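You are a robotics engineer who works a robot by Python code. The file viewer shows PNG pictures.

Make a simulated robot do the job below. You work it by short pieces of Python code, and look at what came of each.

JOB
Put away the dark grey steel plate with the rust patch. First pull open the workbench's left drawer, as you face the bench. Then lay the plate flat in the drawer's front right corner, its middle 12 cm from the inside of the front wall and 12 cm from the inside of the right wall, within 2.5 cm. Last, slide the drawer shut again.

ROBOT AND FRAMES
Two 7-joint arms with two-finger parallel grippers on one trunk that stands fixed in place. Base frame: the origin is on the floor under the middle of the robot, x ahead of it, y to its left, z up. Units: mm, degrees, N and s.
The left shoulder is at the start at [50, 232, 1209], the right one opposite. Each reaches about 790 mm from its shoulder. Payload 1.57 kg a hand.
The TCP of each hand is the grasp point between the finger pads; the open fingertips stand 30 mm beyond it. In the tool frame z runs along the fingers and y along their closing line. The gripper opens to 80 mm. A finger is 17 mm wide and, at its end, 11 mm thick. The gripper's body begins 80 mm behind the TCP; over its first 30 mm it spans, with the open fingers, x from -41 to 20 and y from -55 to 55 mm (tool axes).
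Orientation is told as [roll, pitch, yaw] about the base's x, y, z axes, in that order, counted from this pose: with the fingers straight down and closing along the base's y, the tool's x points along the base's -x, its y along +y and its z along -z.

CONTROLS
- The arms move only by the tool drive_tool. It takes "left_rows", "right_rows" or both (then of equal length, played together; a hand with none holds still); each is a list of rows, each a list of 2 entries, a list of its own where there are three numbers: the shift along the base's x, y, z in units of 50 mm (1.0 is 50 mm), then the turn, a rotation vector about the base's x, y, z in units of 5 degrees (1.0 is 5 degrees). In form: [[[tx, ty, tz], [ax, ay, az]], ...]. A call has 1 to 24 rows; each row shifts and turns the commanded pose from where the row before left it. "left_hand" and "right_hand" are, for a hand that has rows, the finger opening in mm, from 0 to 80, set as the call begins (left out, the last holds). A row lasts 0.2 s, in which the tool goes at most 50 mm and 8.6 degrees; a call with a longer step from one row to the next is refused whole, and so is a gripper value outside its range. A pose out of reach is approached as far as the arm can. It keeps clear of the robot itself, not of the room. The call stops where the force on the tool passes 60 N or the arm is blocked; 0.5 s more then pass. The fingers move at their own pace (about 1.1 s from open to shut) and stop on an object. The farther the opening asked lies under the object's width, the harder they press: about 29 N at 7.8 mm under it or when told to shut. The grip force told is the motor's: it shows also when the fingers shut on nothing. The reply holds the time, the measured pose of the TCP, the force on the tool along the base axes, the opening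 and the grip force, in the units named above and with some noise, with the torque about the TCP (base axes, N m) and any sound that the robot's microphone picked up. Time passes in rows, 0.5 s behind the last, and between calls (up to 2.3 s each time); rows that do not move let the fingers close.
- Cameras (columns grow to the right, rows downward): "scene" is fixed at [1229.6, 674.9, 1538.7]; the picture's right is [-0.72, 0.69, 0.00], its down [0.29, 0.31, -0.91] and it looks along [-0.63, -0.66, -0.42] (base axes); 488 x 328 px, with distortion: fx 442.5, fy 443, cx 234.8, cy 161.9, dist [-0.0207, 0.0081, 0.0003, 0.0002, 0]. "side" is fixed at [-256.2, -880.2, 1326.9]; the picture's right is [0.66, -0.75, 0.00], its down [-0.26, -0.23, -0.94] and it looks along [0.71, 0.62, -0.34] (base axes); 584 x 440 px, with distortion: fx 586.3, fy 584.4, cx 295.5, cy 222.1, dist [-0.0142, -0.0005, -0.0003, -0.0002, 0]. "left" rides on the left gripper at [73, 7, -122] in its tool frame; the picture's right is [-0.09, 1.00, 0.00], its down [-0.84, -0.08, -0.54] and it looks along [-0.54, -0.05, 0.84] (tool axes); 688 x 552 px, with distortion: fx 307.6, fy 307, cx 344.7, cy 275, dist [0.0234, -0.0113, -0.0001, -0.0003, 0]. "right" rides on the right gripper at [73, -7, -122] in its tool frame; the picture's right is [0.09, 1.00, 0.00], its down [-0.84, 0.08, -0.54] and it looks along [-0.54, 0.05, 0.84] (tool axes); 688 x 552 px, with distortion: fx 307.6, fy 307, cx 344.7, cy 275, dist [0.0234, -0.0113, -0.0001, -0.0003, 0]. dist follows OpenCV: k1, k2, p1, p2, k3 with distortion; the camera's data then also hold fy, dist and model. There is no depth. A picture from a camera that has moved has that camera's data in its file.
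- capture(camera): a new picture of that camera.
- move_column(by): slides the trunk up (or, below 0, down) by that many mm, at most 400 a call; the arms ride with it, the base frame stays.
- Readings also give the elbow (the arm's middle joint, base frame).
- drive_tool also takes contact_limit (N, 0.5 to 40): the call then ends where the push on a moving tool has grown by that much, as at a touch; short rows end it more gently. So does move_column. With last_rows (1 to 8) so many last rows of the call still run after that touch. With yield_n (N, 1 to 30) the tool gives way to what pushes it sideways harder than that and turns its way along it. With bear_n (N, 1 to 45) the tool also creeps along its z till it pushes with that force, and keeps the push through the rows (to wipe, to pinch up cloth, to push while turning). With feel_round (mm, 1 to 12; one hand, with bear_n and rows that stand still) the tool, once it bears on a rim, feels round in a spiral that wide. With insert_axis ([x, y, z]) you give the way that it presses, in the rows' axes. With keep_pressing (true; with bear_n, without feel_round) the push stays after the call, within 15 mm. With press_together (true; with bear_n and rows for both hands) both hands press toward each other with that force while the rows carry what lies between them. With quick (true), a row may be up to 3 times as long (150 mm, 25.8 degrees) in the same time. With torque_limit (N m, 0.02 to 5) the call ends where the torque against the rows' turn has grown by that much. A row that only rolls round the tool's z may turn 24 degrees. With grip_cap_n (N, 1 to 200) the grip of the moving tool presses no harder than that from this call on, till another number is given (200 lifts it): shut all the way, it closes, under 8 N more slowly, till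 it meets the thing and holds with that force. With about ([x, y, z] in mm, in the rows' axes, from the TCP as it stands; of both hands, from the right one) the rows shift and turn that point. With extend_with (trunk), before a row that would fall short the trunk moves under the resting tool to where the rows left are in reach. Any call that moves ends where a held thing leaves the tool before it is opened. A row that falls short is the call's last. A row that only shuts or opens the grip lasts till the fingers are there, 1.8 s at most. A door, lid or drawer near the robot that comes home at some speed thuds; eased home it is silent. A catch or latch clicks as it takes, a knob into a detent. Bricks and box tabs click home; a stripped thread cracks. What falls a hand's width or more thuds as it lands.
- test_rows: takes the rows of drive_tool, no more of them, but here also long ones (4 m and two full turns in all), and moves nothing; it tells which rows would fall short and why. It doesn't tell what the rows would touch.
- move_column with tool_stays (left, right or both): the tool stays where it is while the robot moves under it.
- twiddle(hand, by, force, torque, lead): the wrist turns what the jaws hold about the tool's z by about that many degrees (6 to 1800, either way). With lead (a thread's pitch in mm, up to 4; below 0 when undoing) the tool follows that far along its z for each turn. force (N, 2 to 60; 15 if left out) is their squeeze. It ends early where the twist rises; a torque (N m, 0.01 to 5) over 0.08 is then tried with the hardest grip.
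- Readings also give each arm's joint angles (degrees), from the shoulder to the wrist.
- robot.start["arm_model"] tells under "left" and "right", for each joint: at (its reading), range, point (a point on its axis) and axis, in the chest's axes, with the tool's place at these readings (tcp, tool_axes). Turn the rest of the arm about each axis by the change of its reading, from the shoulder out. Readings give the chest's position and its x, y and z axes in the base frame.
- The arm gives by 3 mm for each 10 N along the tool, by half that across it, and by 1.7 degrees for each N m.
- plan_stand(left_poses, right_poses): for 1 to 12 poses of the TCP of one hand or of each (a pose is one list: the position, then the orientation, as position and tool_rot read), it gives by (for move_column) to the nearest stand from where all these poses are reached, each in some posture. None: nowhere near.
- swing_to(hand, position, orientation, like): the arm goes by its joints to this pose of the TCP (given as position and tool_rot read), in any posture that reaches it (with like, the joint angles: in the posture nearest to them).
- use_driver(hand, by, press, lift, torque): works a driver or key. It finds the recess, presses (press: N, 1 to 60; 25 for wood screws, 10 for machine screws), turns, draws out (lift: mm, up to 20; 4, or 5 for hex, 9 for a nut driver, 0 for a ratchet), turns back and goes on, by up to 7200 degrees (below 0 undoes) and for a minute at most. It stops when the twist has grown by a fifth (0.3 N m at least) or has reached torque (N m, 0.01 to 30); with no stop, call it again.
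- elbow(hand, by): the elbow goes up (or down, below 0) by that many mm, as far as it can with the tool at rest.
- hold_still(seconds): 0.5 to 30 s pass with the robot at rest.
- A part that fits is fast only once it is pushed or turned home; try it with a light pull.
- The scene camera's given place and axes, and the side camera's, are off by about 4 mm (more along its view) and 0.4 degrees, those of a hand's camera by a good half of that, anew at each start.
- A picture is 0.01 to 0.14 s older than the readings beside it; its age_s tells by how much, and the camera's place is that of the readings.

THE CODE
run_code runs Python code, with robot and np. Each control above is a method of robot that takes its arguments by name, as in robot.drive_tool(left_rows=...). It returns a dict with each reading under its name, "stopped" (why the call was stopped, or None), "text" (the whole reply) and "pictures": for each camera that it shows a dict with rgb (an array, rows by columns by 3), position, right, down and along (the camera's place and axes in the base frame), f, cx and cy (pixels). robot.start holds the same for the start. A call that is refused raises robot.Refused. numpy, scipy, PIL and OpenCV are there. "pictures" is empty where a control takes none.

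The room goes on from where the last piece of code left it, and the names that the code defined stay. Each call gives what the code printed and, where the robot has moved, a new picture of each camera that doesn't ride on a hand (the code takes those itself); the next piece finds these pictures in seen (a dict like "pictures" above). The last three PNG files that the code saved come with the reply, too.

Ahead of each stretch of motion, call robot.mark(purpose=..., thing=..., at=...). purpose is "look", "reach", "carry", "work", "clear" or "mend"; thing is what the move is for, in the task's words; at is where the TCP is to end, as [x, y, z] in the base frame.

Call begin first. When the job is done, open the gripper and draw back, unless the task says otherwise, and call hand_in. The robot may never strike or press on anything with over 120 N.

Request:
begin()

```text
The code runs in /workdir/runs/start0.
time_s: 0.0
left_position: [411.0, -10.7, 1192.5]
left_tool_rot: [0.0, 0.0, 0.1]
left_force: [-0.4, -0.2, -0.2]
left_moment: [-0.03, -0.02, 0.0]
left_gripper_width: 79.9
left_grip_force: 0.0
left_joint angles: [112.8, 7.1, -82.5, 77.8, -69.4, 104.1, -105.1]
left_elbow: [321.2, 250.6, 1325.8]
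right_position: [302.6, -339.7, 1126.7]
right_tool_rot: [0.0, 0.1, 0.0]
right_force: [-0.3, 0.5, -0.8]
right_moment: [0.02, 0.05, -0.01]
right_gripper_width: 79.9
right_grip_force: 0.1
right_joint angles: [0.7, 112.5, 16.2, 124.9, -62.1, 90.1, -142.0]
right_elbow: [69.5, -504.7, 1325.5]
trunk travel left (down, up): [-377.0, 65.0]
chest position: [0.1, -0.0, 1209.6]
chest axes: [[1.0, 0.0, 0.0], [0.0, 1.0, 0.0], [0.0, 0.0, 1.0]]
at 0 s; pictures: scene, side
```

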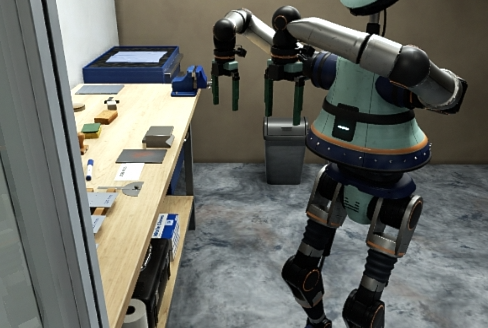

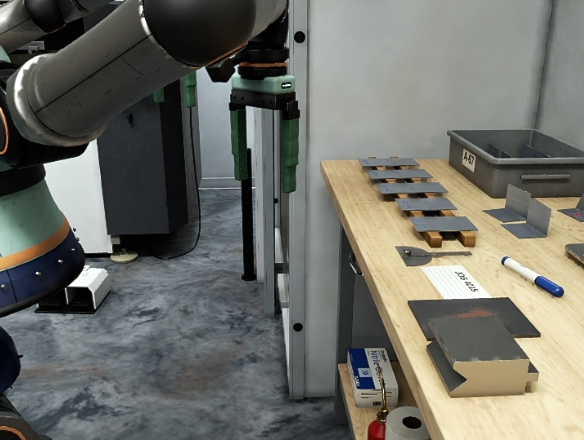

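```python
from PIL import Image
import cv2
print(robot.start.keys())
print(robot.start['arm_model'])
def save(pic,name,scale=1,box=None):
    im=Image.fromarray(pic['rgb'])
    if box: im=im.crop(box)
    im=im.resize((int(im.width*scale),int(im.height*scale)),Image.LANCZOS)
    im.save(name)
L0=robot.capture(camera='left'); R0=robot.capture(camera='right')
print(L0['text'])
l0=L0['pictures']['left']; r0=R0['pictures']['right']
for p in (l0,r0,robot.start['pictures']['scene'],robot.start['pictures']['side']):
    print({k:v for k,v in p.items() if k!='rgb'})
save(l0,'l0.png',1.5); save(r0,'r0.png',1.5); save(robot.start['pictures']['side'],'s.png',2.4)
```

```text
dict_keys(['stopped', 'text', 'time_s', 'left_position', 'left_tool_rot', 'left_force', 'left_moment', 'left_gripper_width', 'left_grip_force', 'left_joint angles', 'left_elbow', 'right_position', 'right_tool_rot', 'right_force', 'right_moment', 'right_gripper_width', 'right_grip_force', 'right_joint angles', 'right_elbow', 'trunk travel left (down, up)', 'chest position', 'chest axes', 'pictures', 'arm_model'])
{'left': {'at': [112.79, 7.06, -82.5, 77.77, -69.45, 104.15, -105.11], 'range': [[-66.0, 170.0], [-23.0, 147.0], [-147.0, 147.0], [2.0, 144.0], [-164.0, 164.0], [-115.0, 115.0], [-172.0, 172.0]], 'point': [[50.0, 167.7, 0.0], [50.0, 232.1, 0.0], [130.8, 243.0, 34.0], [320.7, 248.6, 116.6], [361.5, 169.9, 145.7], [410.7, -11.4, 193.2], [410.8, -11.5, 138.2]], 'axis': [[0.0, -1.0, 0.0], [-0.3874, 0.0, 0.9219], [-0.9149, -0.123, -0.3845], [0.3989, -0.1295, -0.9078], [-0.2542, 0.9356, -0.2451], [0.965, 0.2622, -0.0001], [-0.0001, 0.0007, 1.0]], 'slides': [False, False, False, False, False, False, False], 'tcp': [410.8, -11.6, -16.8], 'tool_axes': [[-1.0, -0.0015, -0.0001], [-0.0015, 1.0, -0.0007], [0.0001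, -0.0007, -1.0]]}, 'right': {'at': [0.69, 112.48, 16.16, 124.93, -62.15, 90.07, -141.96], 'range': [[-66.0, 170.0], [-23.0, 147.0], [-147.0, 147.0], [2.0, 144.0], [-164.0, 164.0], [-115.0, 115.0], [-172.0, 172.0]], 'point': [[50.0, -167.7, 0.0], [50.0, -232.1, 0.0], [49.6, -313.7, 33.8], [67.8, -502.1, 118.0], [150.5, -459.8, 127.4], [303.1, -340.4, 127.7], [303.1, -340.4, 72.7]], 'axis': [[0.0, -1.0, 0.0], [-0.9999, 0.0, -0.012], [-0.0046, -0.924, 0.3823], [-0.2889, 0.3673, 0.8841], [0.7875, 0.6163, 0.0013], [-0.6163, 0.7875, -0.0001], [0.0001, 0.0, -1.0]], 'slides': [False, False, False, False, False, False, False], 'tcp': [303.2, -340.4, -82.3], 'tool_axes': [[-1.0, 0.0, -0.0001], [0.0, 1.0, 0.0], [0.0001, 0.0, -1.0]]}}
taken
{'position': array([ 338. ,   -3.4, 1312.5]), 'right': array([ 9.150e-02,  9.958e-01, -1.000e-04]), 'down': array([ 0.8365, -0.0768,  0.5425]), 'along': array([ 0.5402, -0.0497, -0.84  ]), 'f': 307.6, 'cx': 344.7, 'cy': 275.0, 'fy': 307.0, 'dist': array([ 0.0234, -0.0113, -0.0001, -0.0003,  0.    ]), 'model': 'radial', 'age_s': 0.122}
{'position': array([ 231.1, -346.4, 1248.2]), 'right': array([-0.0919,  0.9957, -0.001 ]), 'down': array([0.8371, 0.0777, 0.5415]), 'along': array([ 0.5393,  0.0489, -0.8407]), 'f': 307.6, 'cx': 344.7, 'cy': 275.0, 'fy': 307.0, 'dist': array([ 0.0234, -0.0113, -0.0001, -0.0003,  0.    ]), 'model': 'radial', 'age_s': 0.105}
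{'position': array([1229.6,  674.9, 1538.7]), 'right': array([-0.7239,  0.6899,  0.    ]), 'down': array([ 0.2908,  0.3052, -0.9068]), 'along': array([-0.6256, -0.6564, -0.4216]), 'f': 442.5, 'cx': 234.8, 'cy': 161.9, 'fy': 443.0, 'dist': array([-0.0207,  0.0081,  0.0003,  0.0002,  0.    ]), 'model': 'radial', 'age_s': 0.124}
{'position': array([-256.2, -880.2, 1326.9]), 'right': array([ 0.6574, -0.7536,  0.    ]), 'down': array([-0.2596, -0.2264, -0.9388]), 'along': array([ 0.7074,  0.6172, -0.3445]), 'f': 586.3, 'cx': 295.5, 'cy': 222.1, 'fy': 584.4, 'dist': array([-0.0142, -0.0005, -0.0003, -0.0002,  0.    ]), 'model': 'radial', 'age_s': 0.112}
at 0 s; pictures: l0.png, r0.png, s.png
```

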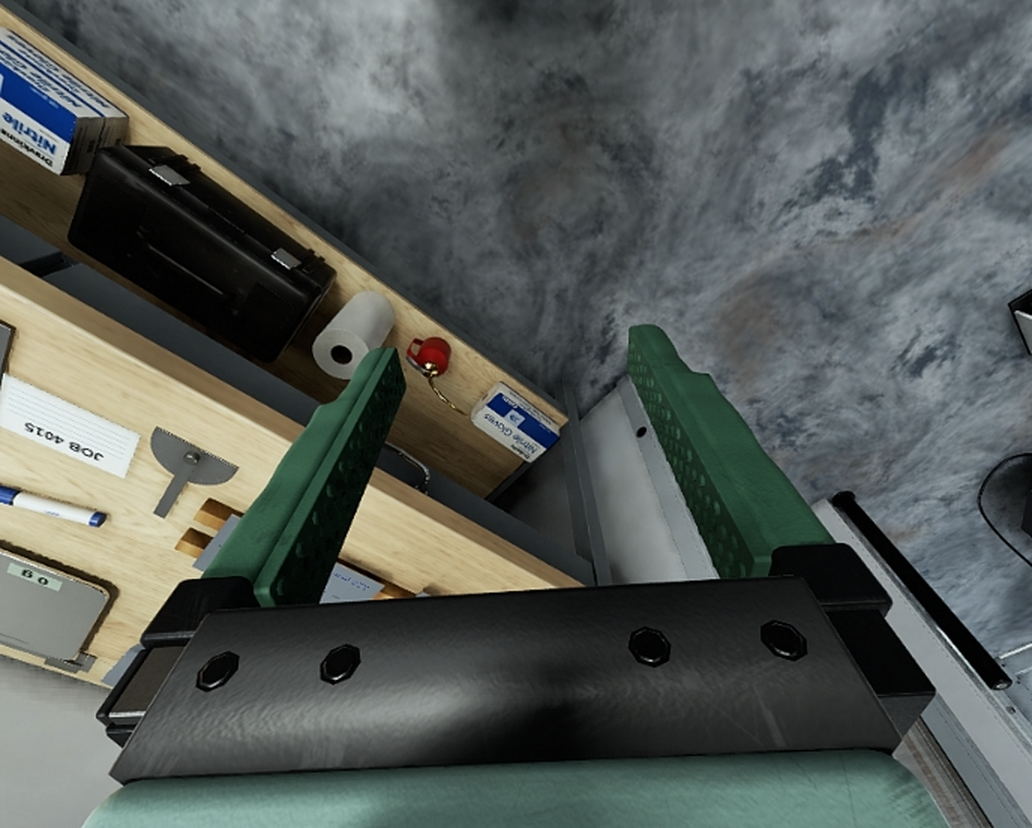

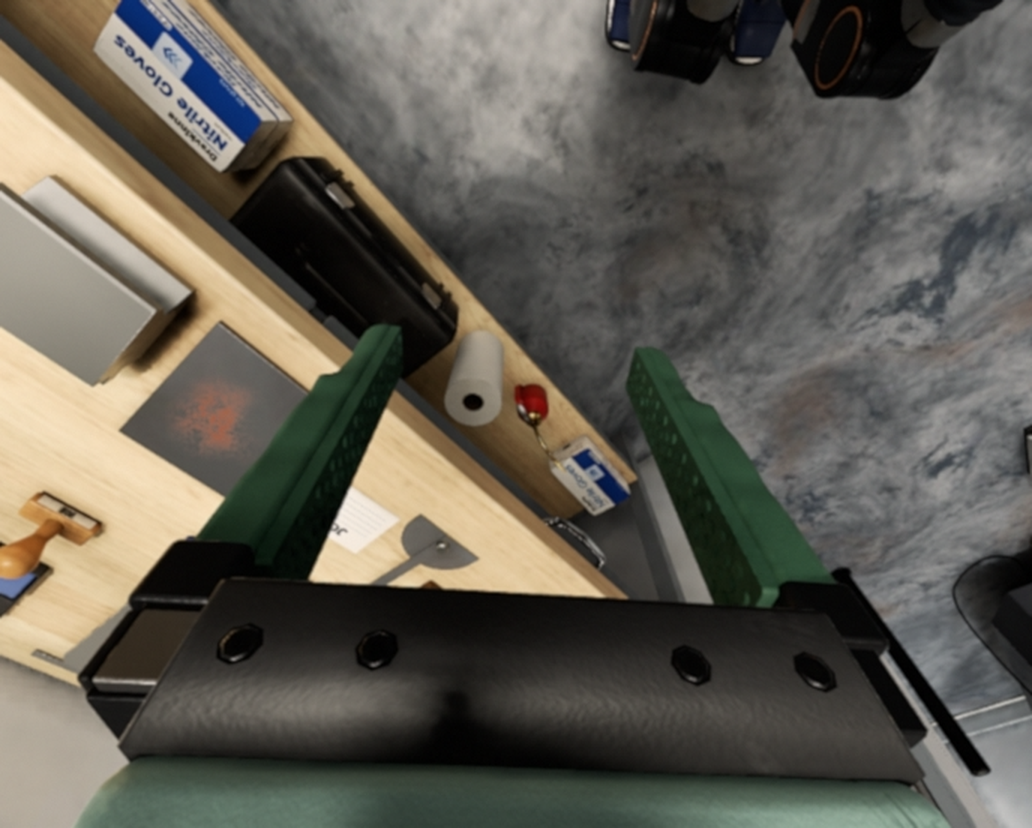

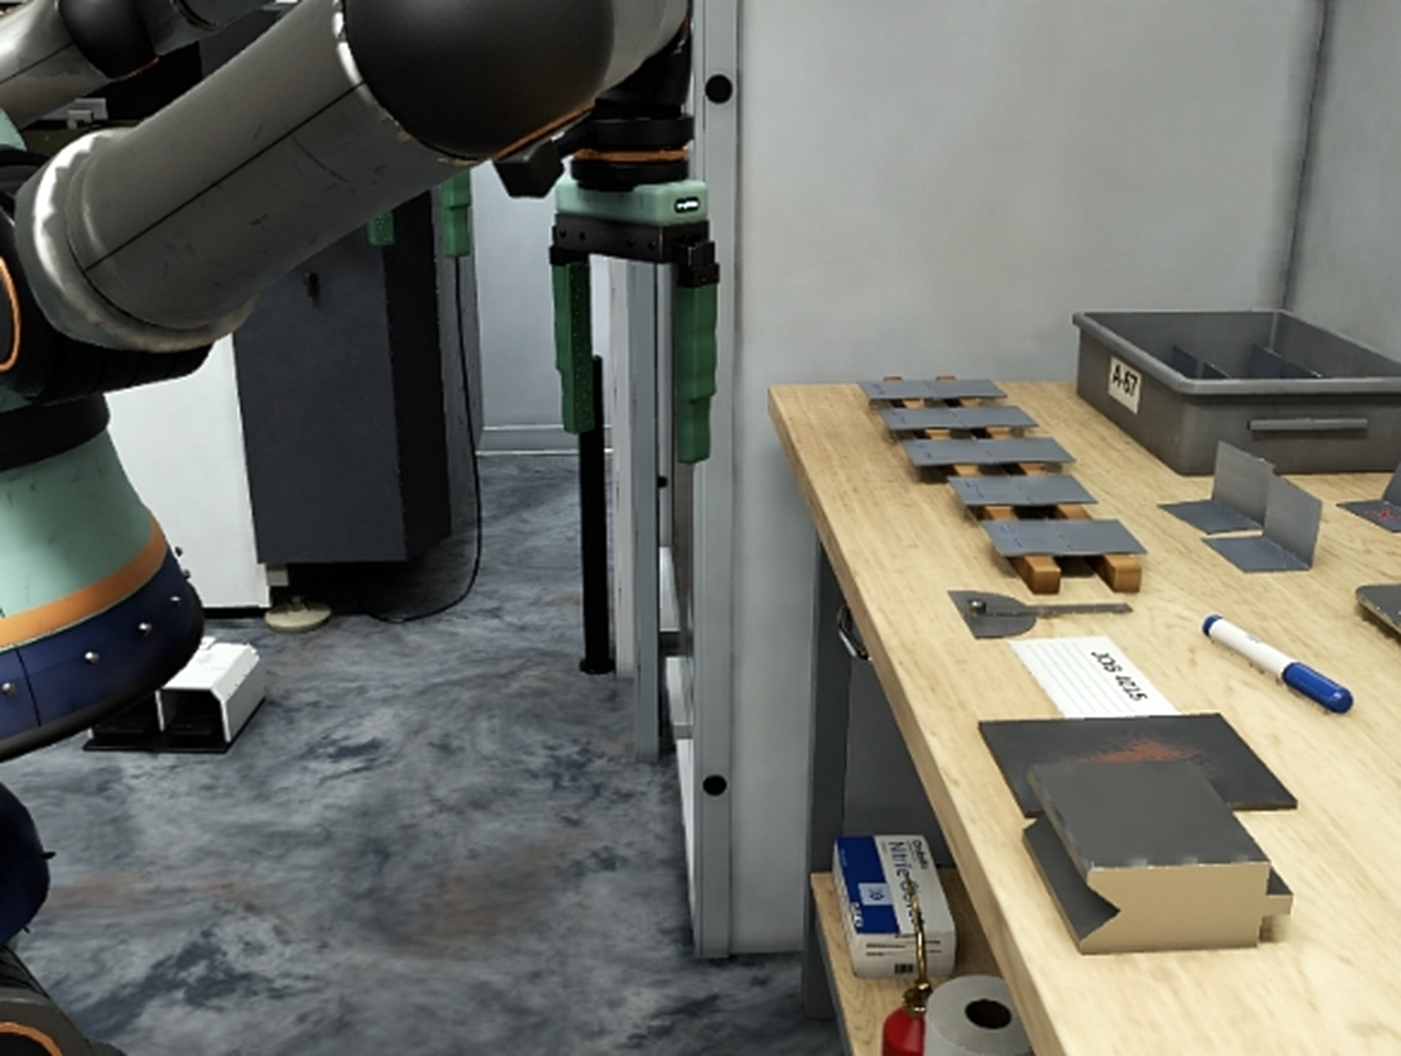

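```python
sc0=robot.start['pictures']['scene']; sd0=robot.start['pictures']['side']
from PIL import ImageDraw
def crop(pic,name,box,scale,step=20,pts=None):
    im=Image.fromarray(pic['rgb']).crop(box)
    im=im.resize((int(im.width*scale),int(im.height*scale)),Image.BICUBIC)
    d=ImageDraw.Draw(im)
    for x in range((box[0]//step+1)*step,box[2],step):
        X=(x+0.5-box[0])*scale; d.line([(X,0),(X,8)],fill=(255,0,0)); d.text((X+2,8),str(x),fill=(255,0,0))
    for y in range((box[1]//step+1)*step,box[3],step):
        Y=(y+0.5-box[1])*scale; d.line([(0,Y),(8,Y)],fill=(255,0,0)); d.text((10,Y-4),str(y),fill=(255,0,0))
    if pts is not None:
        for u,v in pts:
            X=(u+0.5-box[0])*scale;Y=(v+0.5-box[1])*scale
            d.ellipse([X-2,Y-2,X+2,Y+2],outline=(0,255,0))
    im.save(name)
def K(p): return np.array([[p['f'],0,p['cx']],[0,p['fy'],p['cy']],[0,0,1.]])
def ray(p,u,v):
    x=cv2.undistortPoints(np.array([[[u,v]]],float),K(p),np.array(p['dist']))[0,0]
    d=x[0]*np.array(p['right'])+x[1]*np.array(p['down'])+np.array(p['along'])
    return np.array(p['position'],float),d/np.linalg.norm(d)
def onz(p,u,v,z):
    o,d=ray(p,u,v); return o+d*(z-o[2])/d[2]
def tri(obs):
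    A=np.zeros((3,3));b=np.zeros(3);rs=[]
    for p,u,v in obs:
        o,d=ray(p,u,v);M=np.eye(3)-np.outer(d,d);A+=M;b+=M@o;rs.append((o,M))
    X=np.linalg.solve(A,b)
    return X,[round(float(np.linalg.norm(M@(X-o))),1) for o,M in rs]
def proj(p,X):
    X=np.atleast_2d(X).astype(float)-p['position']
    Rm=np.array([p['right'],p['down'],p['along']])
    return cv2.projectPoints(X@Rm.T,np.zeros(3),np.zeros(3),K(p),np.array(p['dist']))[0][:,0]
np.set_printoptions(precision=1,suppress=True)
crop(sc0,'a.png',(70,90,230,250),7,10)
crop(sd0,'b.png',(320,230,560,410),6,10)
crop(r0,'c.png',(0,100,280,380),4,10)
```

```text
at 0 s; pictures: a.png, b.png, c.png
```

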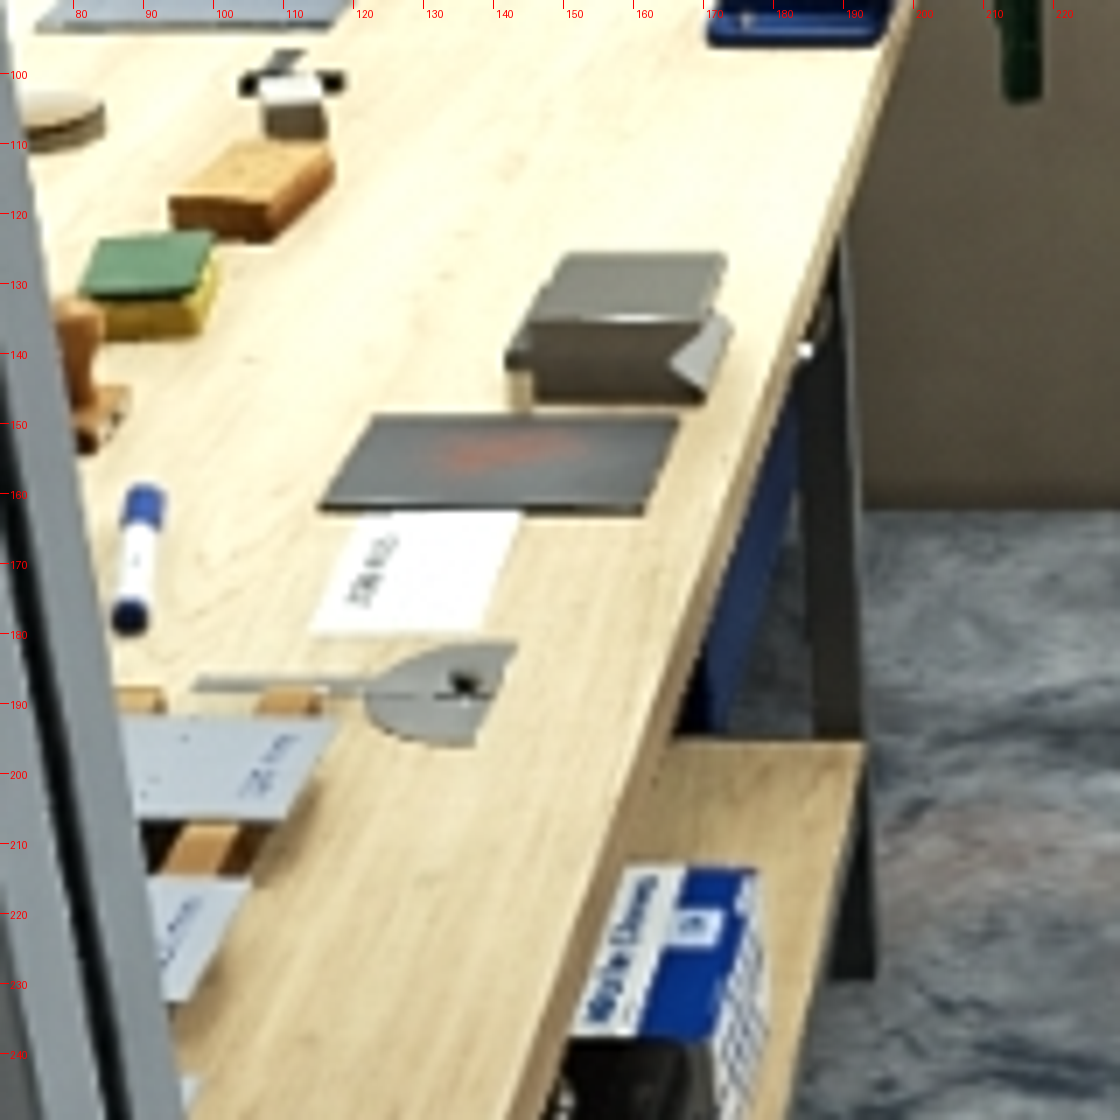

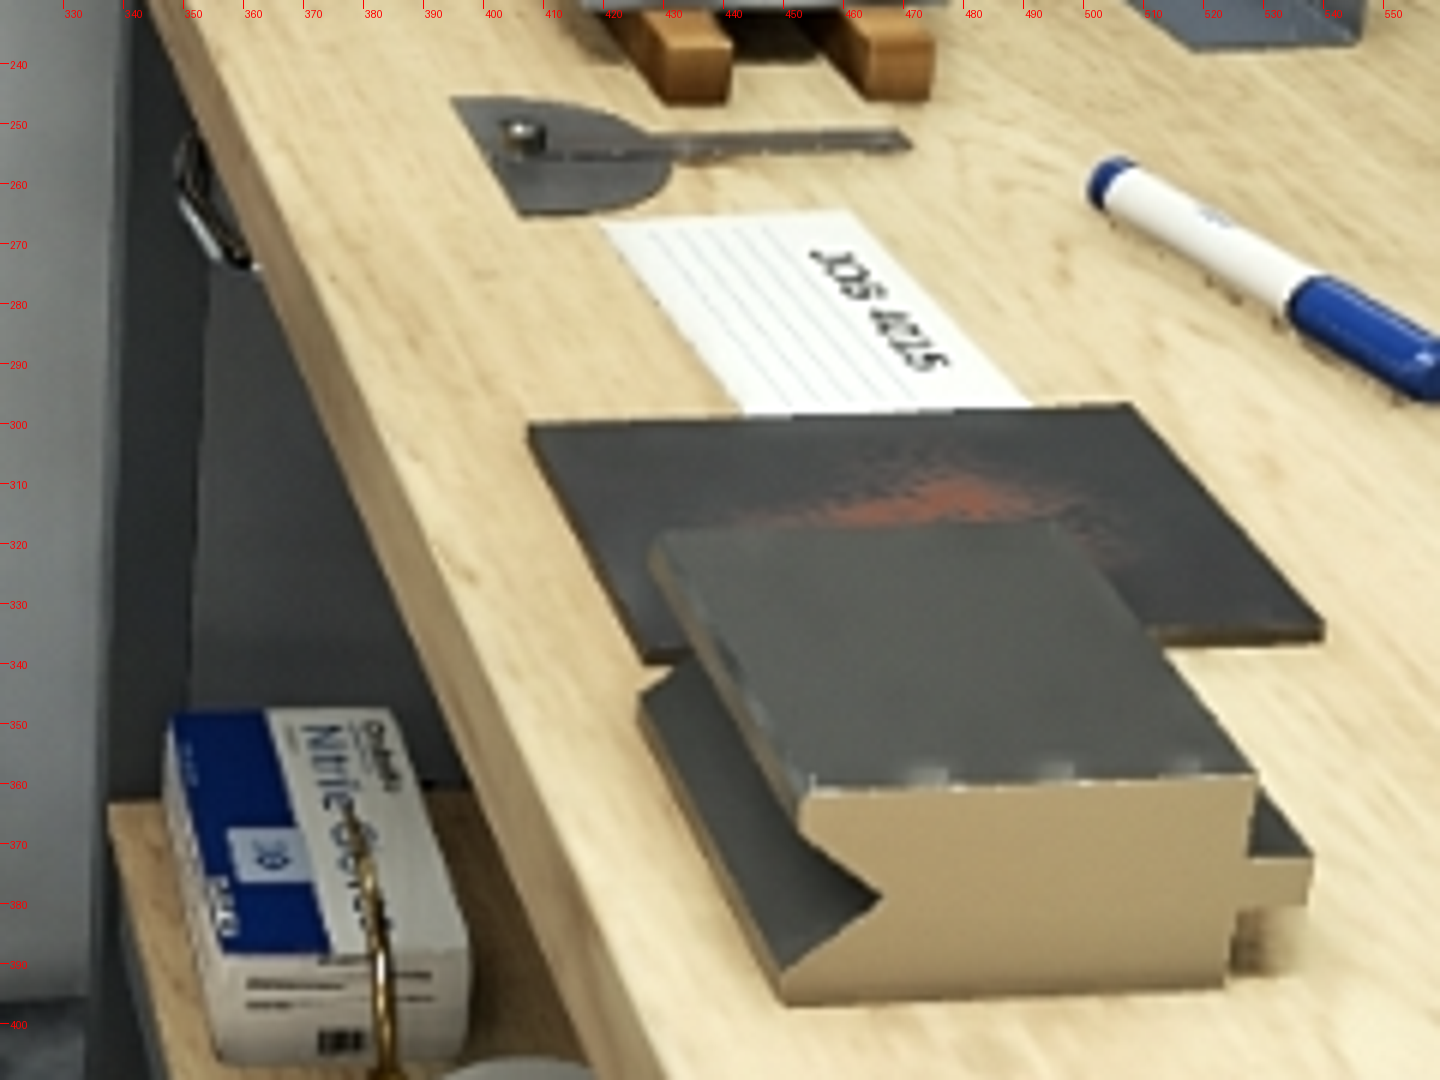

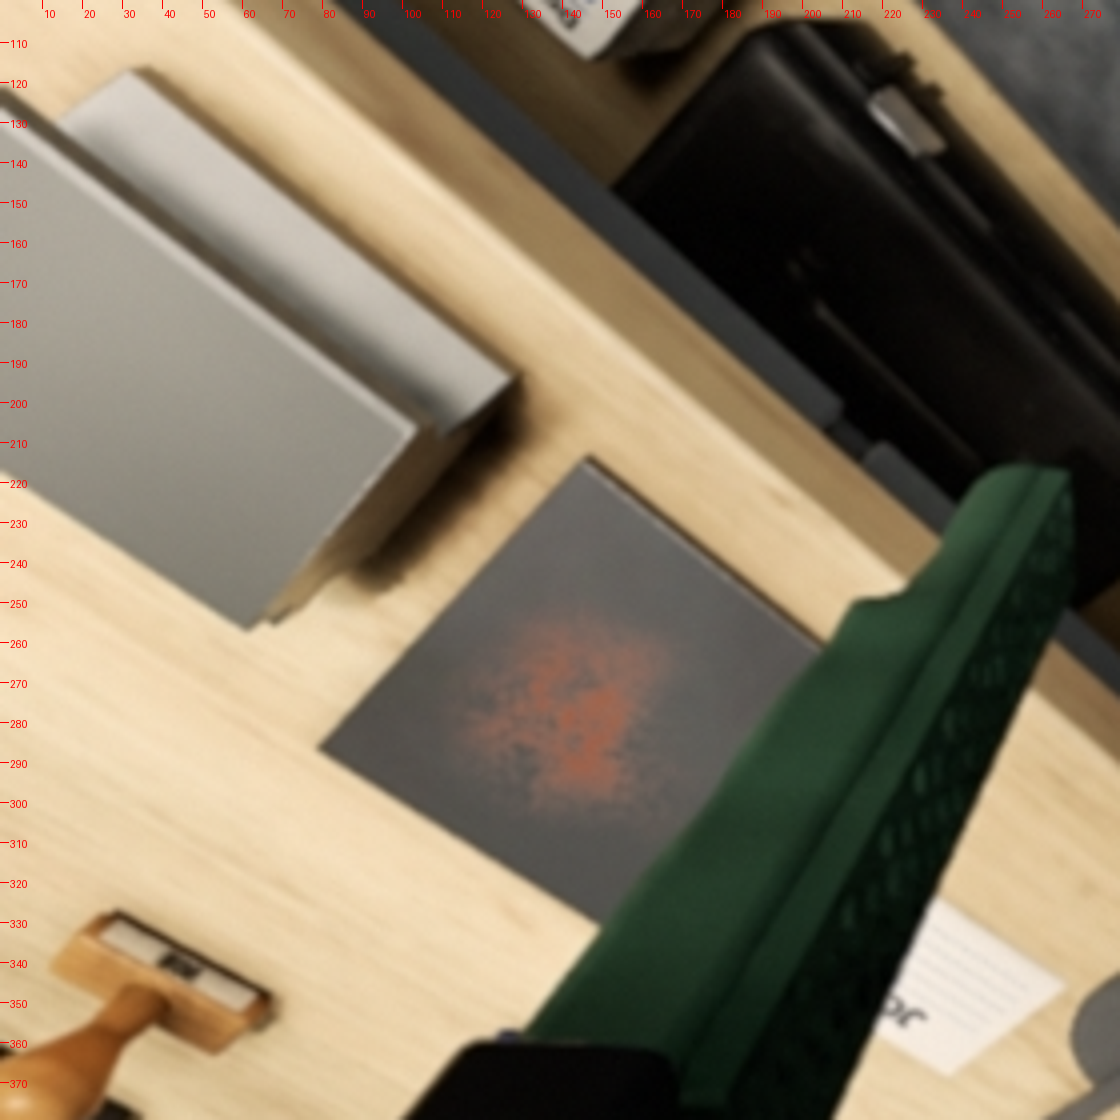

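```python
P={}
P['FR']=[(sc0,166.3,149.0),(sd0,426.3,337.5),(r0,145.5,214.5)]
P['BR']=[(sc0,122.6,148.6),(sd0,540,333),(r0,79,286)]
P['FL']=[(sc0,161.3,162),(sd0,407.3,300.2)]
P['BL']=[(sc0,114.8,161.7),(sd0,508,296.7)]
P['cardFL']=[(sc0,138,179.3),(sd0,419.5,266.5),(r0,266,346),(l0,93,288.5)]
P['cardBL']=[(sc0,113.6,179.8),(sd0,460.8,264.3),(r0,236.3,368.5),(l0,82,318.5)]
for k,v in P.items(): print(k,*tri(v))
crop(l0,'a.png',(0,130,220,380),5,10)
crop(l0,'b.png',(220,240,420,400),6,10)
crop(r0,'c.png',(320,280,460,410),8,10)
```

```text
FR [ 388.3 -562.4  904.8] [4.1, 6.0, 3.2]
BR [ 501.6 -675.4  904.9] [3.9, 5.5, 3.8]
FL [ 468.1 -481.6  903.2] [3.5, 3.5]
BL [ 582.2 -593.7  902.9] [3.0, 3.0]
cardFL [ 591.9 -433.7  902.6] [2.9, 4.8, 3.9, 1.8]
cardBL [ 649.2 -484.1  902.7] [3.2, 5.6, 3.6, 1.9]
at 0 s; pictures: a.png, b.png, c.png
```

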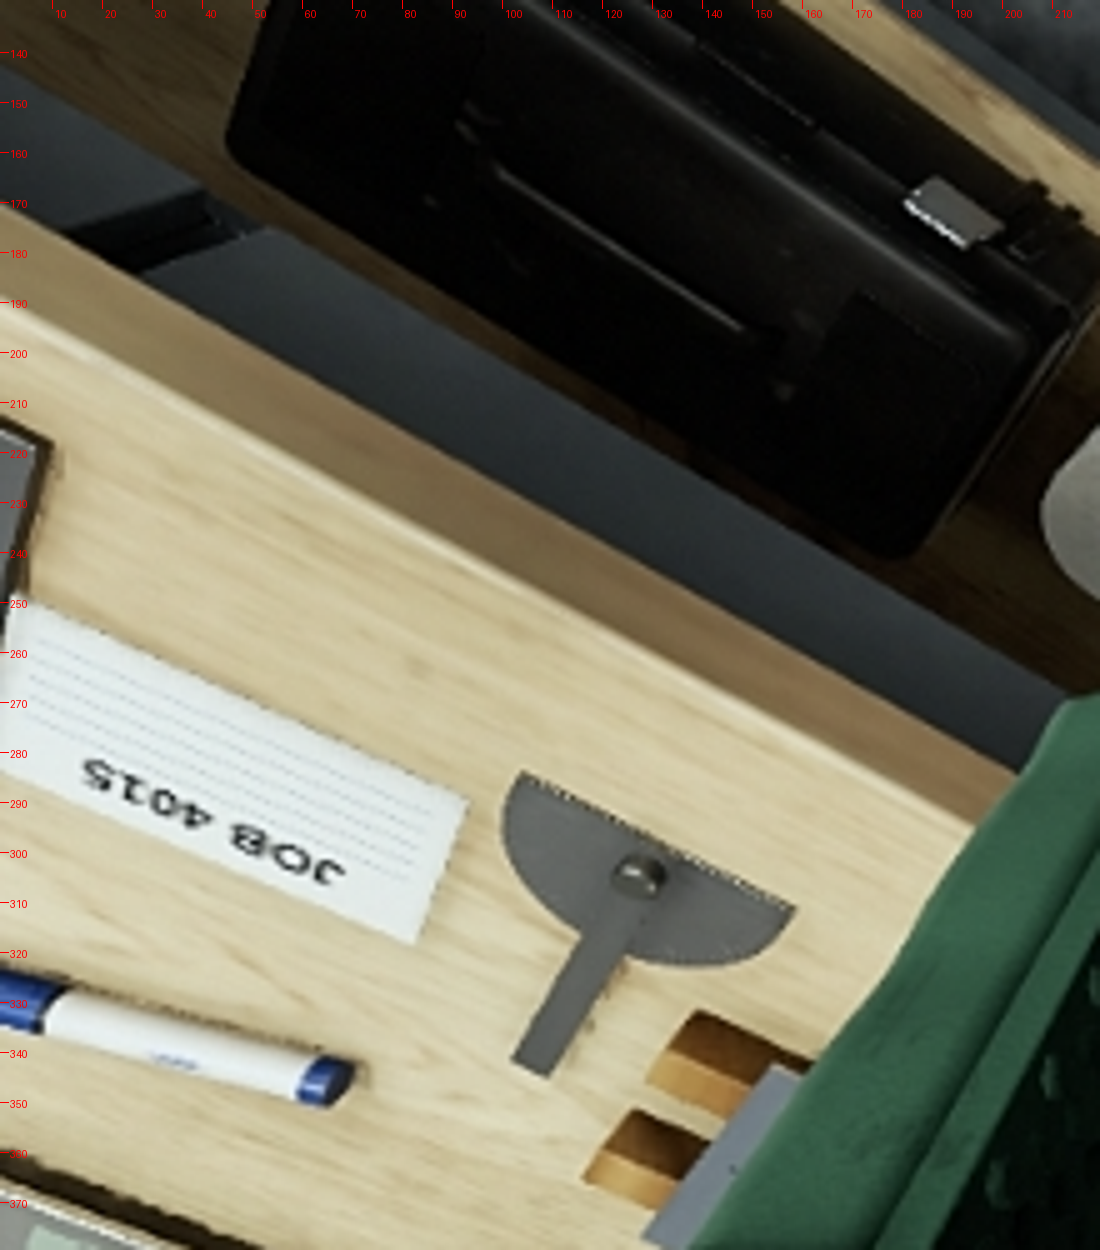

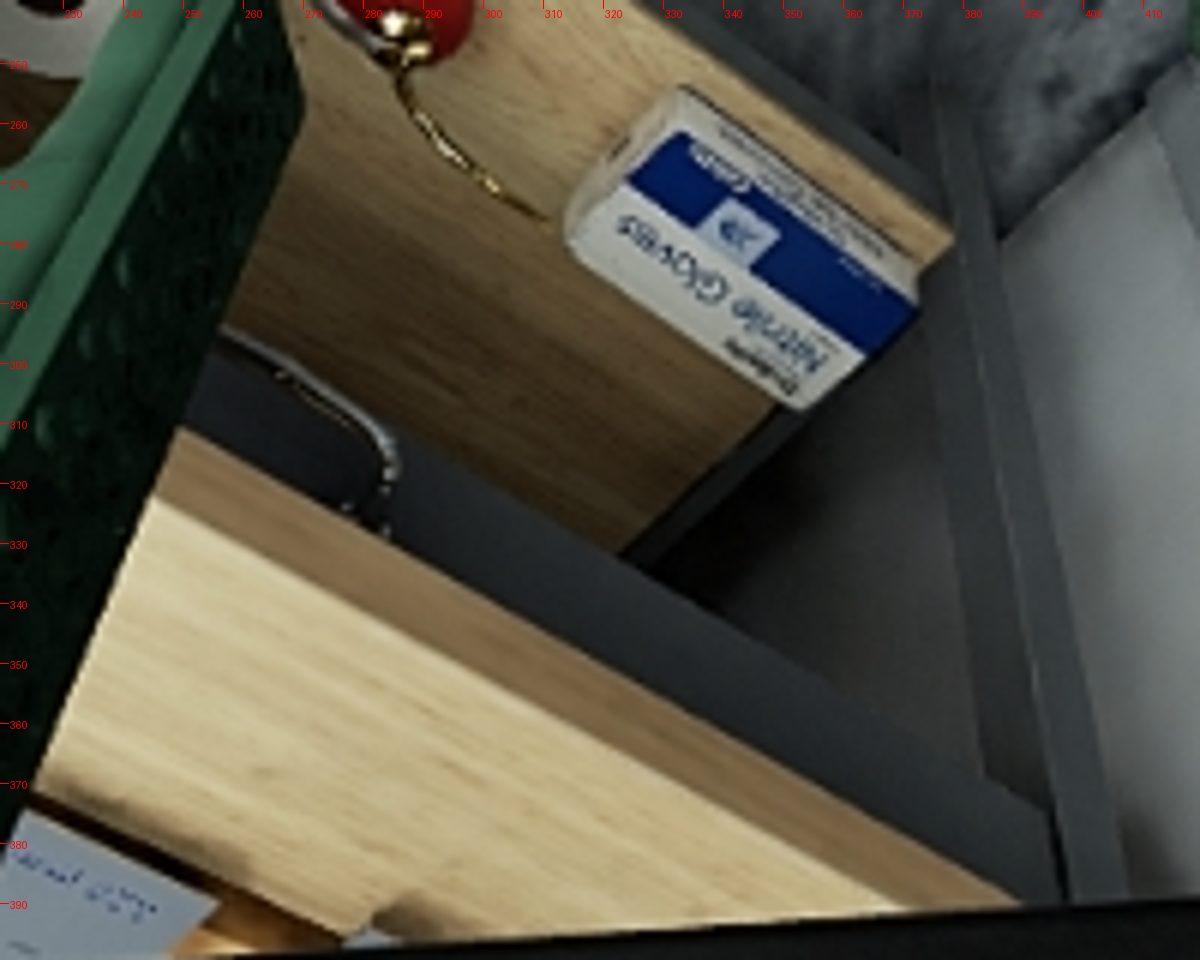

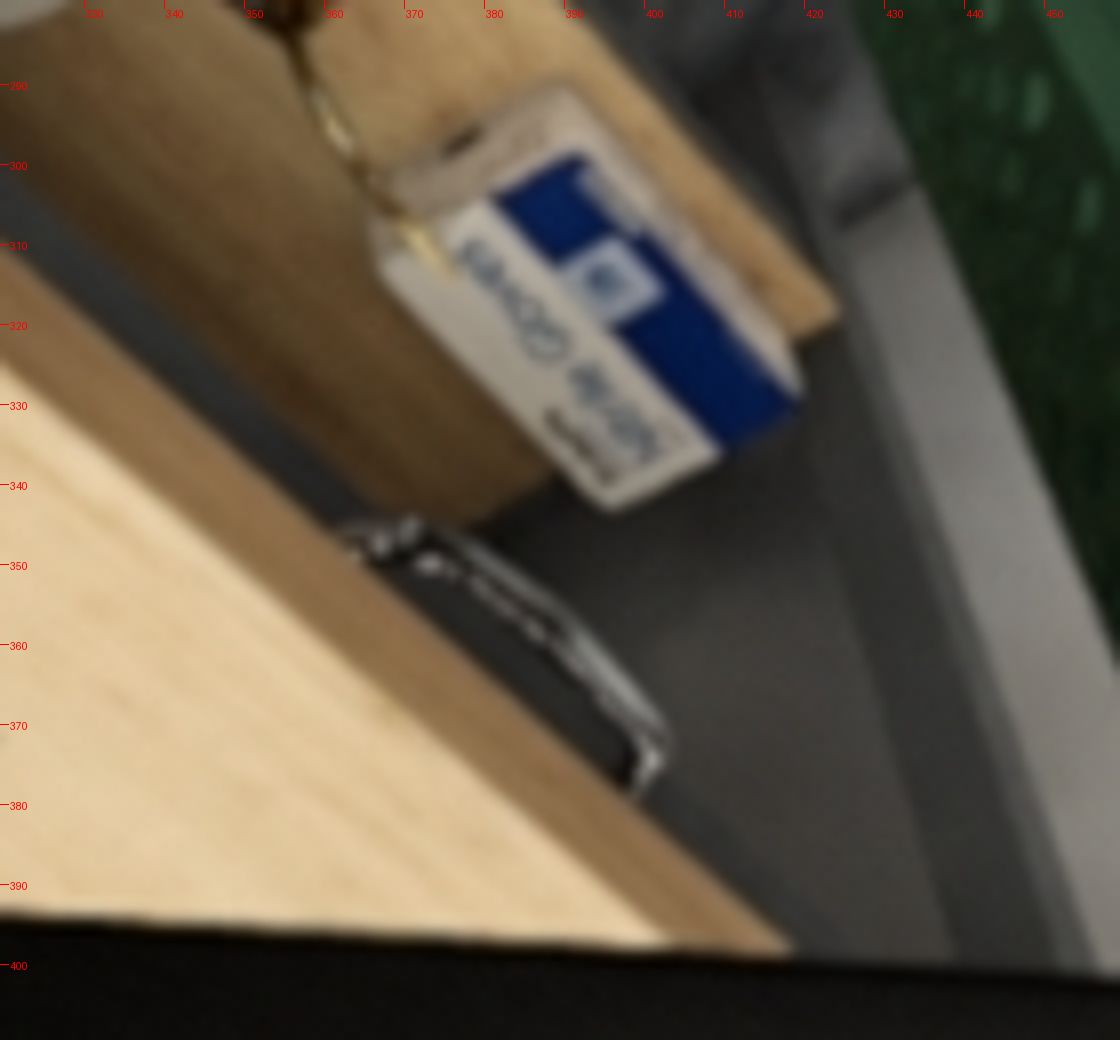

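```python
crop(r0,'a.png',(190,290,350,400),8,10)
crop(sc0,'b.png',(80,200,220,328),8,10)
crop(sd0,'c.png',(300,140,480,290),7,10)
```

```text
at 0 s; pictures: a.png, b.png, c.png
```

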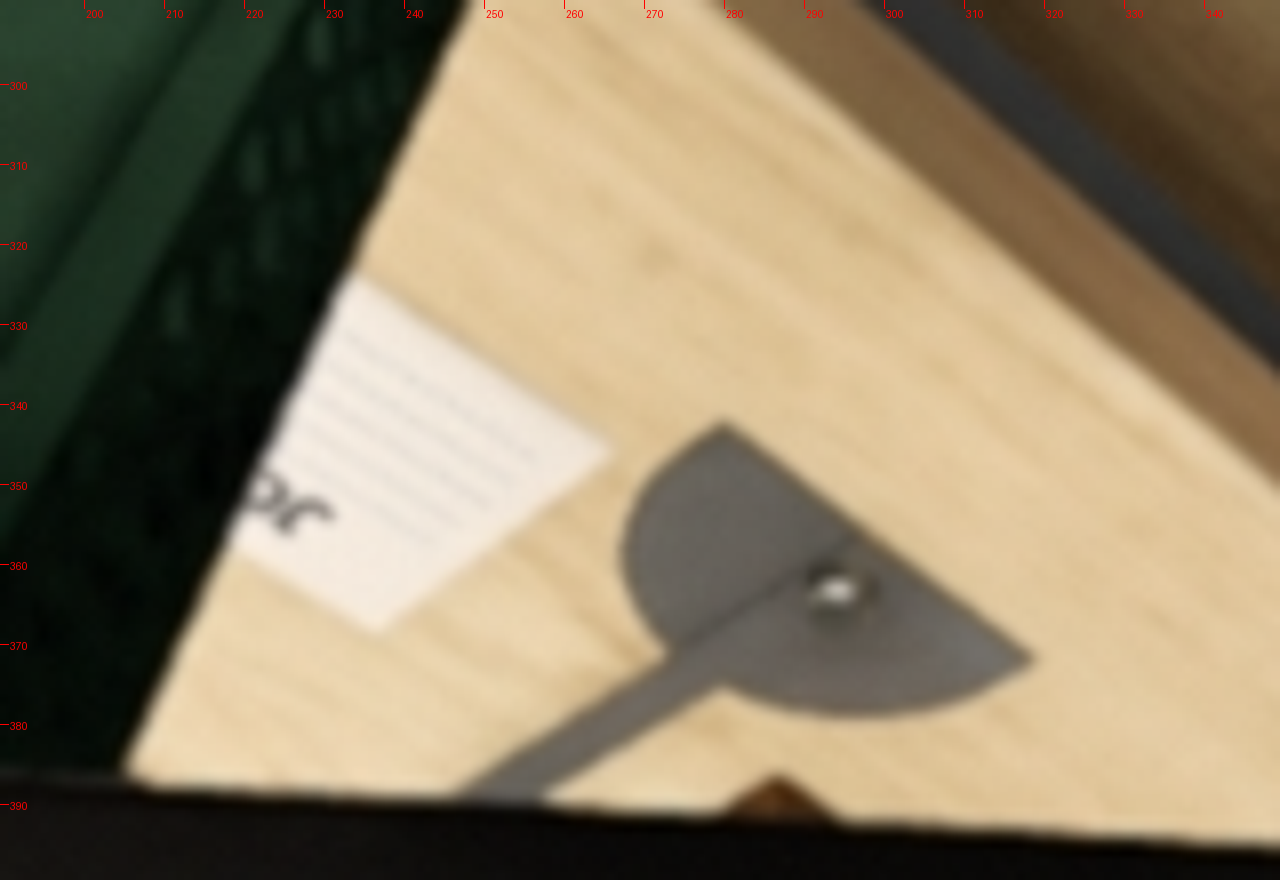

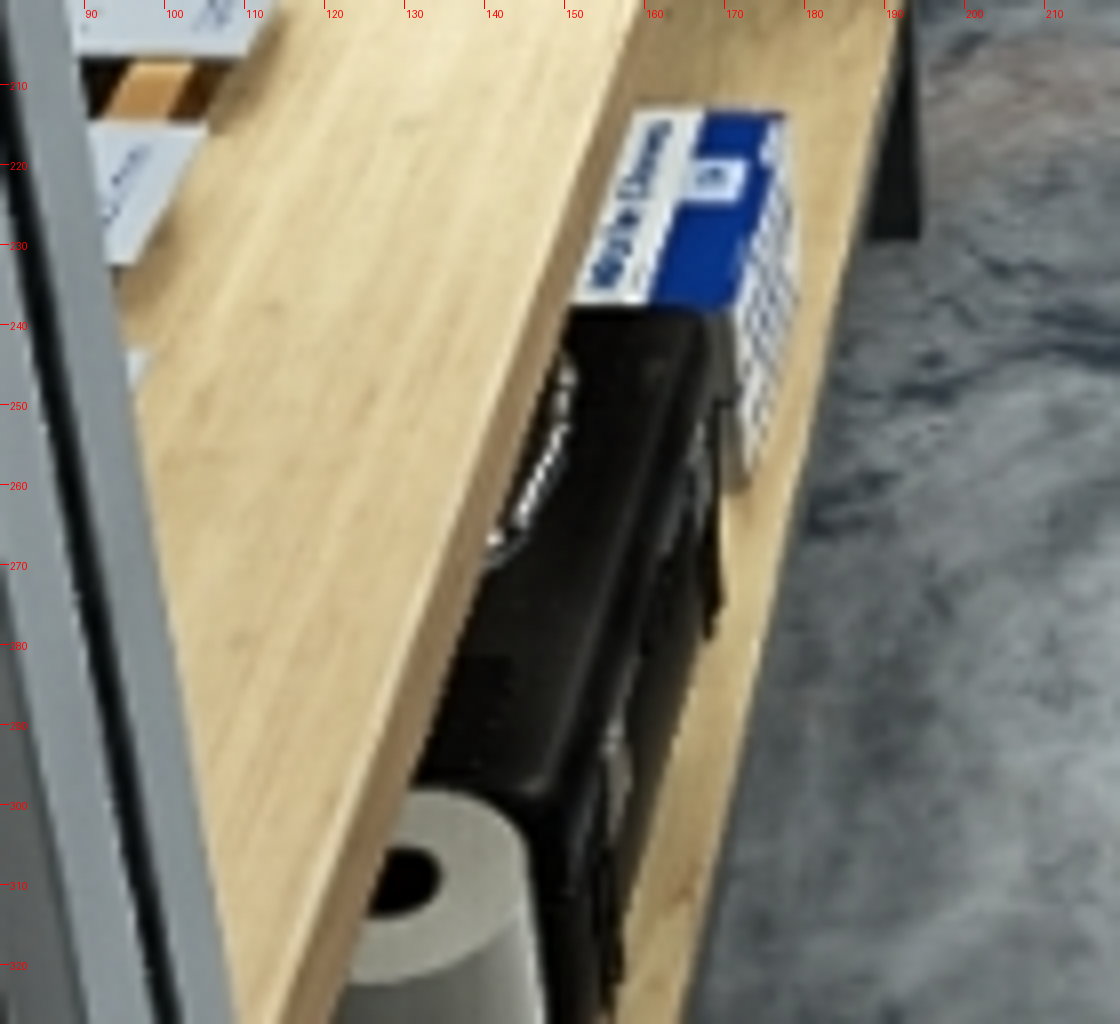

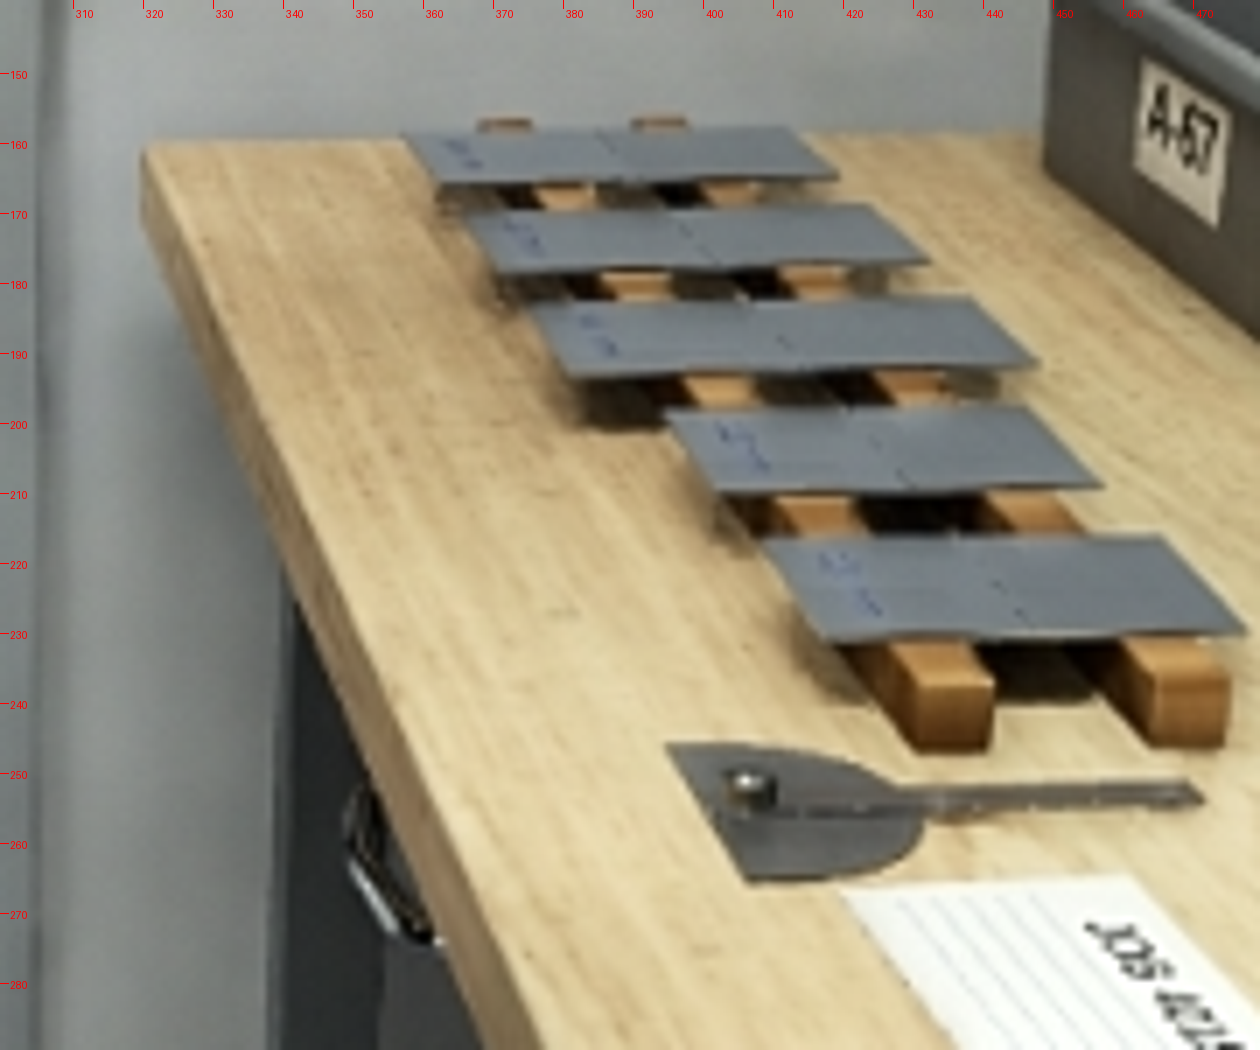

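```python
from scipy.optimize import least_squares
from scipy.spatial.transform import Rotation as Rot
pics={'sc':sc0,'sd':sd0,'l':l0,'r':r0}
O={
'FR':[('sc',166.3,149.0),('sd',426.3,337.5),('r',145.5,214.5)],
'BR':[('sc',122.6,148.6),('sd',540,333),('r',79,286)],
'FL':[('sc',161.3,162),('sd',407.3,300.2),('l',7,219.5)],
'BL':[('sc',114.8,161.7),('sd',508,296.7)],
'cardFL':[('sc',138,179.3),('sd',419.5,266.5),('r',266.3,346),('l',93.3,289)],
'cardBL':[('sc',113.6,179.8),('sd',460.8,264.3),('r',236.3,369),('l',82.3,318.3)],
'prR':[('sc',143.3,181.3),('sd',406,265.3),('l',104,283.7),('r',280,342)],
'prL':[('sc',137.3,196),('sd',394.5,245.6),('l',158.6,311),('r',319,371.7)],
'shelf':[('sd',337.5,363),('l',378.5,279),('r',424.5,319)],
'dBR':[('l',53,174.5),('r',219.5,210)],
'd2BL':[('l',40,167.5),('r',210.5,203)],
'n1':[('l',372.5,291),('r',420,330),('sd',347.5,348)],
'n2':[('l',353,307.5),('r',395.5,343.5),('sd',384.5,347.5)],
'sheet1':[('sc',118,192),('sd',416.7,230.8),('l',154,342.3)],
'dieA':[('sc',173.8,136.3),],
'rule':[('sc',96.5,188),('sd',468.5,250.8),('l',109,345)],
}
O.pop('dieA')
def adj(p,x):
    q=dict(p);Rm=Rot.from_rotvec(np.radians(x[3:])).as_matrix()
    q['position']=p['position']+x[:3]
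    for k in('right','down','along'): q[k]=Rm@p[k]
    return q
names=list(O);cn=list(pics)
X0=np.array([tri([(pics[c],u,v) for c,u,v in O[n]])[0] for n in names])
def res(x):
    cs={c:adj(pics[c],x[6*i:6*i+6]) for i,c in enumerate(cn)}
    X=x[24:].reshape(-1,3);r=[]
    for n,Xi in zip(names,X):
        for c,u,v in O[n]: r+=list((proj(cs[c],Xi)[0]-[u,v])/0.4)
    for i,c in enumerate(cn):
        s=1 if c in('sc','sd') else 0.6
        r+=list(x[6*i:6*i+3]/(3*s))+list(x[6*i+3:6*i+6]/(0.3*s))
    return np.array(r)
s=least_squares(res,np.r_[np.zeros(24),X0.ravel()],loss='soft_l1')
np.set_printoptions(precision=2,suppress=True)
print(s.x[:24].reshape(4,6),s.cost)
XX=dict(zip(names,s.x[24:].reshape(-1,3)))
for n in names: print(n,XX[n])
cal={c:s.x[6*i:6*i+6].copy() for i,c in enumerate(cn)}
C={c:adj(pics[c],cal[c]) for c in cn}
```

```text
[[-0.35 -0.68  0.55 -0.09  0.   -0.17]
 [ 0.98 -1.68  1.27 -0.12 -0.1  -0.2 ]
 [ 0.35  0.41 -0.25 -0.01 -0.08 -0.01]
 [-0.58  0.37 -0.38  0.09  0.11  0.09]] 12.705371978301468
FR [ 386.69 -563.29  906.4 ]
BR [ 499.36 -676.51  906.43]
FL [ 465.11 -486.75  905.95]
BL [ 577.99 -599.25  905.83]
cardFL [ 592.47 -434.4   903.25]
cardBL [ 649.37 -485.2   903.53]
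prR [ 584.43 -413.25  901.66]
prL [ 647.17 -350.05  901.88]
shelf [1056.64   71.65  250.1 ]
dBR [ 442.49 -541.89  740.54]
d2BL [ 428.42 -552.71  746.21]
n1 [1066.61   41.45  313.85]
n2 [1149.11  -43.49  311.74]
sheet1 [ 697.14 -368.42  923.88]
rule [ 713.61 -469.95  904.73]
at 0 s; pictures: none, as the robot has not moved
```

```python
ZT=902
# top front edge points (boundary light/dark)
E=[('l',0,190.5),('l',194,294.5),('l',245,322),('l',370,391),('r',58,100),('r',225,245),('r',278,290),('r',350,351),('r',404,397.5),('sd',320,160.5),('sd',377,290),('sd',430,409),('sc',158.5,200),('sc',114,327.5)]
pts=np.array([onz(C[c],u,v,ZT-1) for c,u,v in E])
print(pts)
m=pts.mean(0);_,_,Vt=np.linalg.svd(pts[:,:2]-m[:2]);uu=Vt[0]*np.sign(Vt[0,0])
print(np.degrees(np.arctan2(uu[1],uu[0])))
U=np.array([uu[0],uu[1],0]);N=np.array([uu[1],-uu[0],0]);Z=np.array([0,0,1.])
print(pts@N,pts@U)
def B(X): X=np.asarray(X,float); return np.stack([X@U,X@N,X[...,2]],-1)
def W(u,n,z): return u*U+n*N+z*Z
for n in names: print(n,B(XX[n]))
def onn(p,u,v,n):
    o,d=ray(p,u,v); return o+d*(n-o@N)/(d@N)
NE=float(np.median(pts@N))
print('lower edge',[B(onn(C[c],u,v,NE)) for c,u,v in [('l',0,170),('l',203,284),('l',249,310),('l',389,390),('r',297,290),('r',418.5,398),('sd',319.5,171),('sd',368.5,290)]])
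print('handle mid',B(tri([(C['sc'],147.8,257),(C['sd'],351,265),(C['r'],388.5,356),(C['l'],266,299)])[0]),tri([(C['sc'],147.8,257),(C['sd'],351,265),(C['r'],388.5,356),(C['l'],266,299)]))
print('shoulders',B([50,232,1209]),B([50,-232,1209]))
```

```text
[[ 426.93 -474.34  901.  ]
 [ 619.08 -278.89  901.  ]
 [ 685.96 -211.47  901.  ]
 [ 898.11   -1.15  901.  ]
 [ 276.48 -621.04  901.  ]
 [ 421.37 -478.81  901.  ]
 [ 485.15 -414.38  901.  ]
 [ 594.49 -303.16  901.  ]
 [ 702.28 -194.8   901.  ]
 [1075.8   173.57  901.  ]
 [ 471.48 -427.22  901.  ]
 [ 259.95 -638.63  901.  ]
 [ 617.38 -284.24  901.  ]
 [ 960.6    60.73  901.  ]]
44.94111410258548
[637.33 634.71 634.24 635.22 634.89 636.56 636.01 634.52 633.96 637.07
 635.44 635.67 637.3  635.56] [ -32.86  241.21  336.17  634.9  -242.99  -39.97   50.7   206.65  359.5
  884.09   31.95 -267.11  236.23  722.84]
FR [-124.19  671.86  906.4 ]
BR [-124.41  831.59  906.43]
FL [-14.61 673.08 905.95]
BL [-14.18 832.45 905.83]
cardFL [112.52 725.99 903.25]
cardBL [116.91 802.14 903.53]
prR [121.77 705.35 901.66]
prL [210.82 704.93 901.88]
shelf [798.53 695.68 250.1 ]
dBR [-69.57 696.13 740.54]
d2BL [-87.17 693.85 746.21]
n1 [784.26 724.1  313.85]
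n2 [782.66 842.49 311.74]
sheet1 [233.22 753.22 923.88]
rule [173.15 836.73 904.73]
lower edge [array([-59.68, 635.5 , 868.18]), array([243.52, 635.5 , 867.38]), array([334.95, 635.5 , 867.64]), array([696.03, 635.5 , 869.27]), array([ 81.45, 635.5 , 868.23]), array([423.26, 635.5 , 866.12]), array([878.71, 635.5 , 870.2 ]), array([ 97.37, 635.5 , 868.06])]
handle mid [362.32 651.57 793.86] (array([ 716.72, -205.27,  793.86]), [0.7, 2.1, 2.6, 1.0])
shoulders [ 199.27 -128.9  1209.  ] [-128.49  199.54 1209.  ]
at 0 s; pictures: none, as the robot has not moved
```

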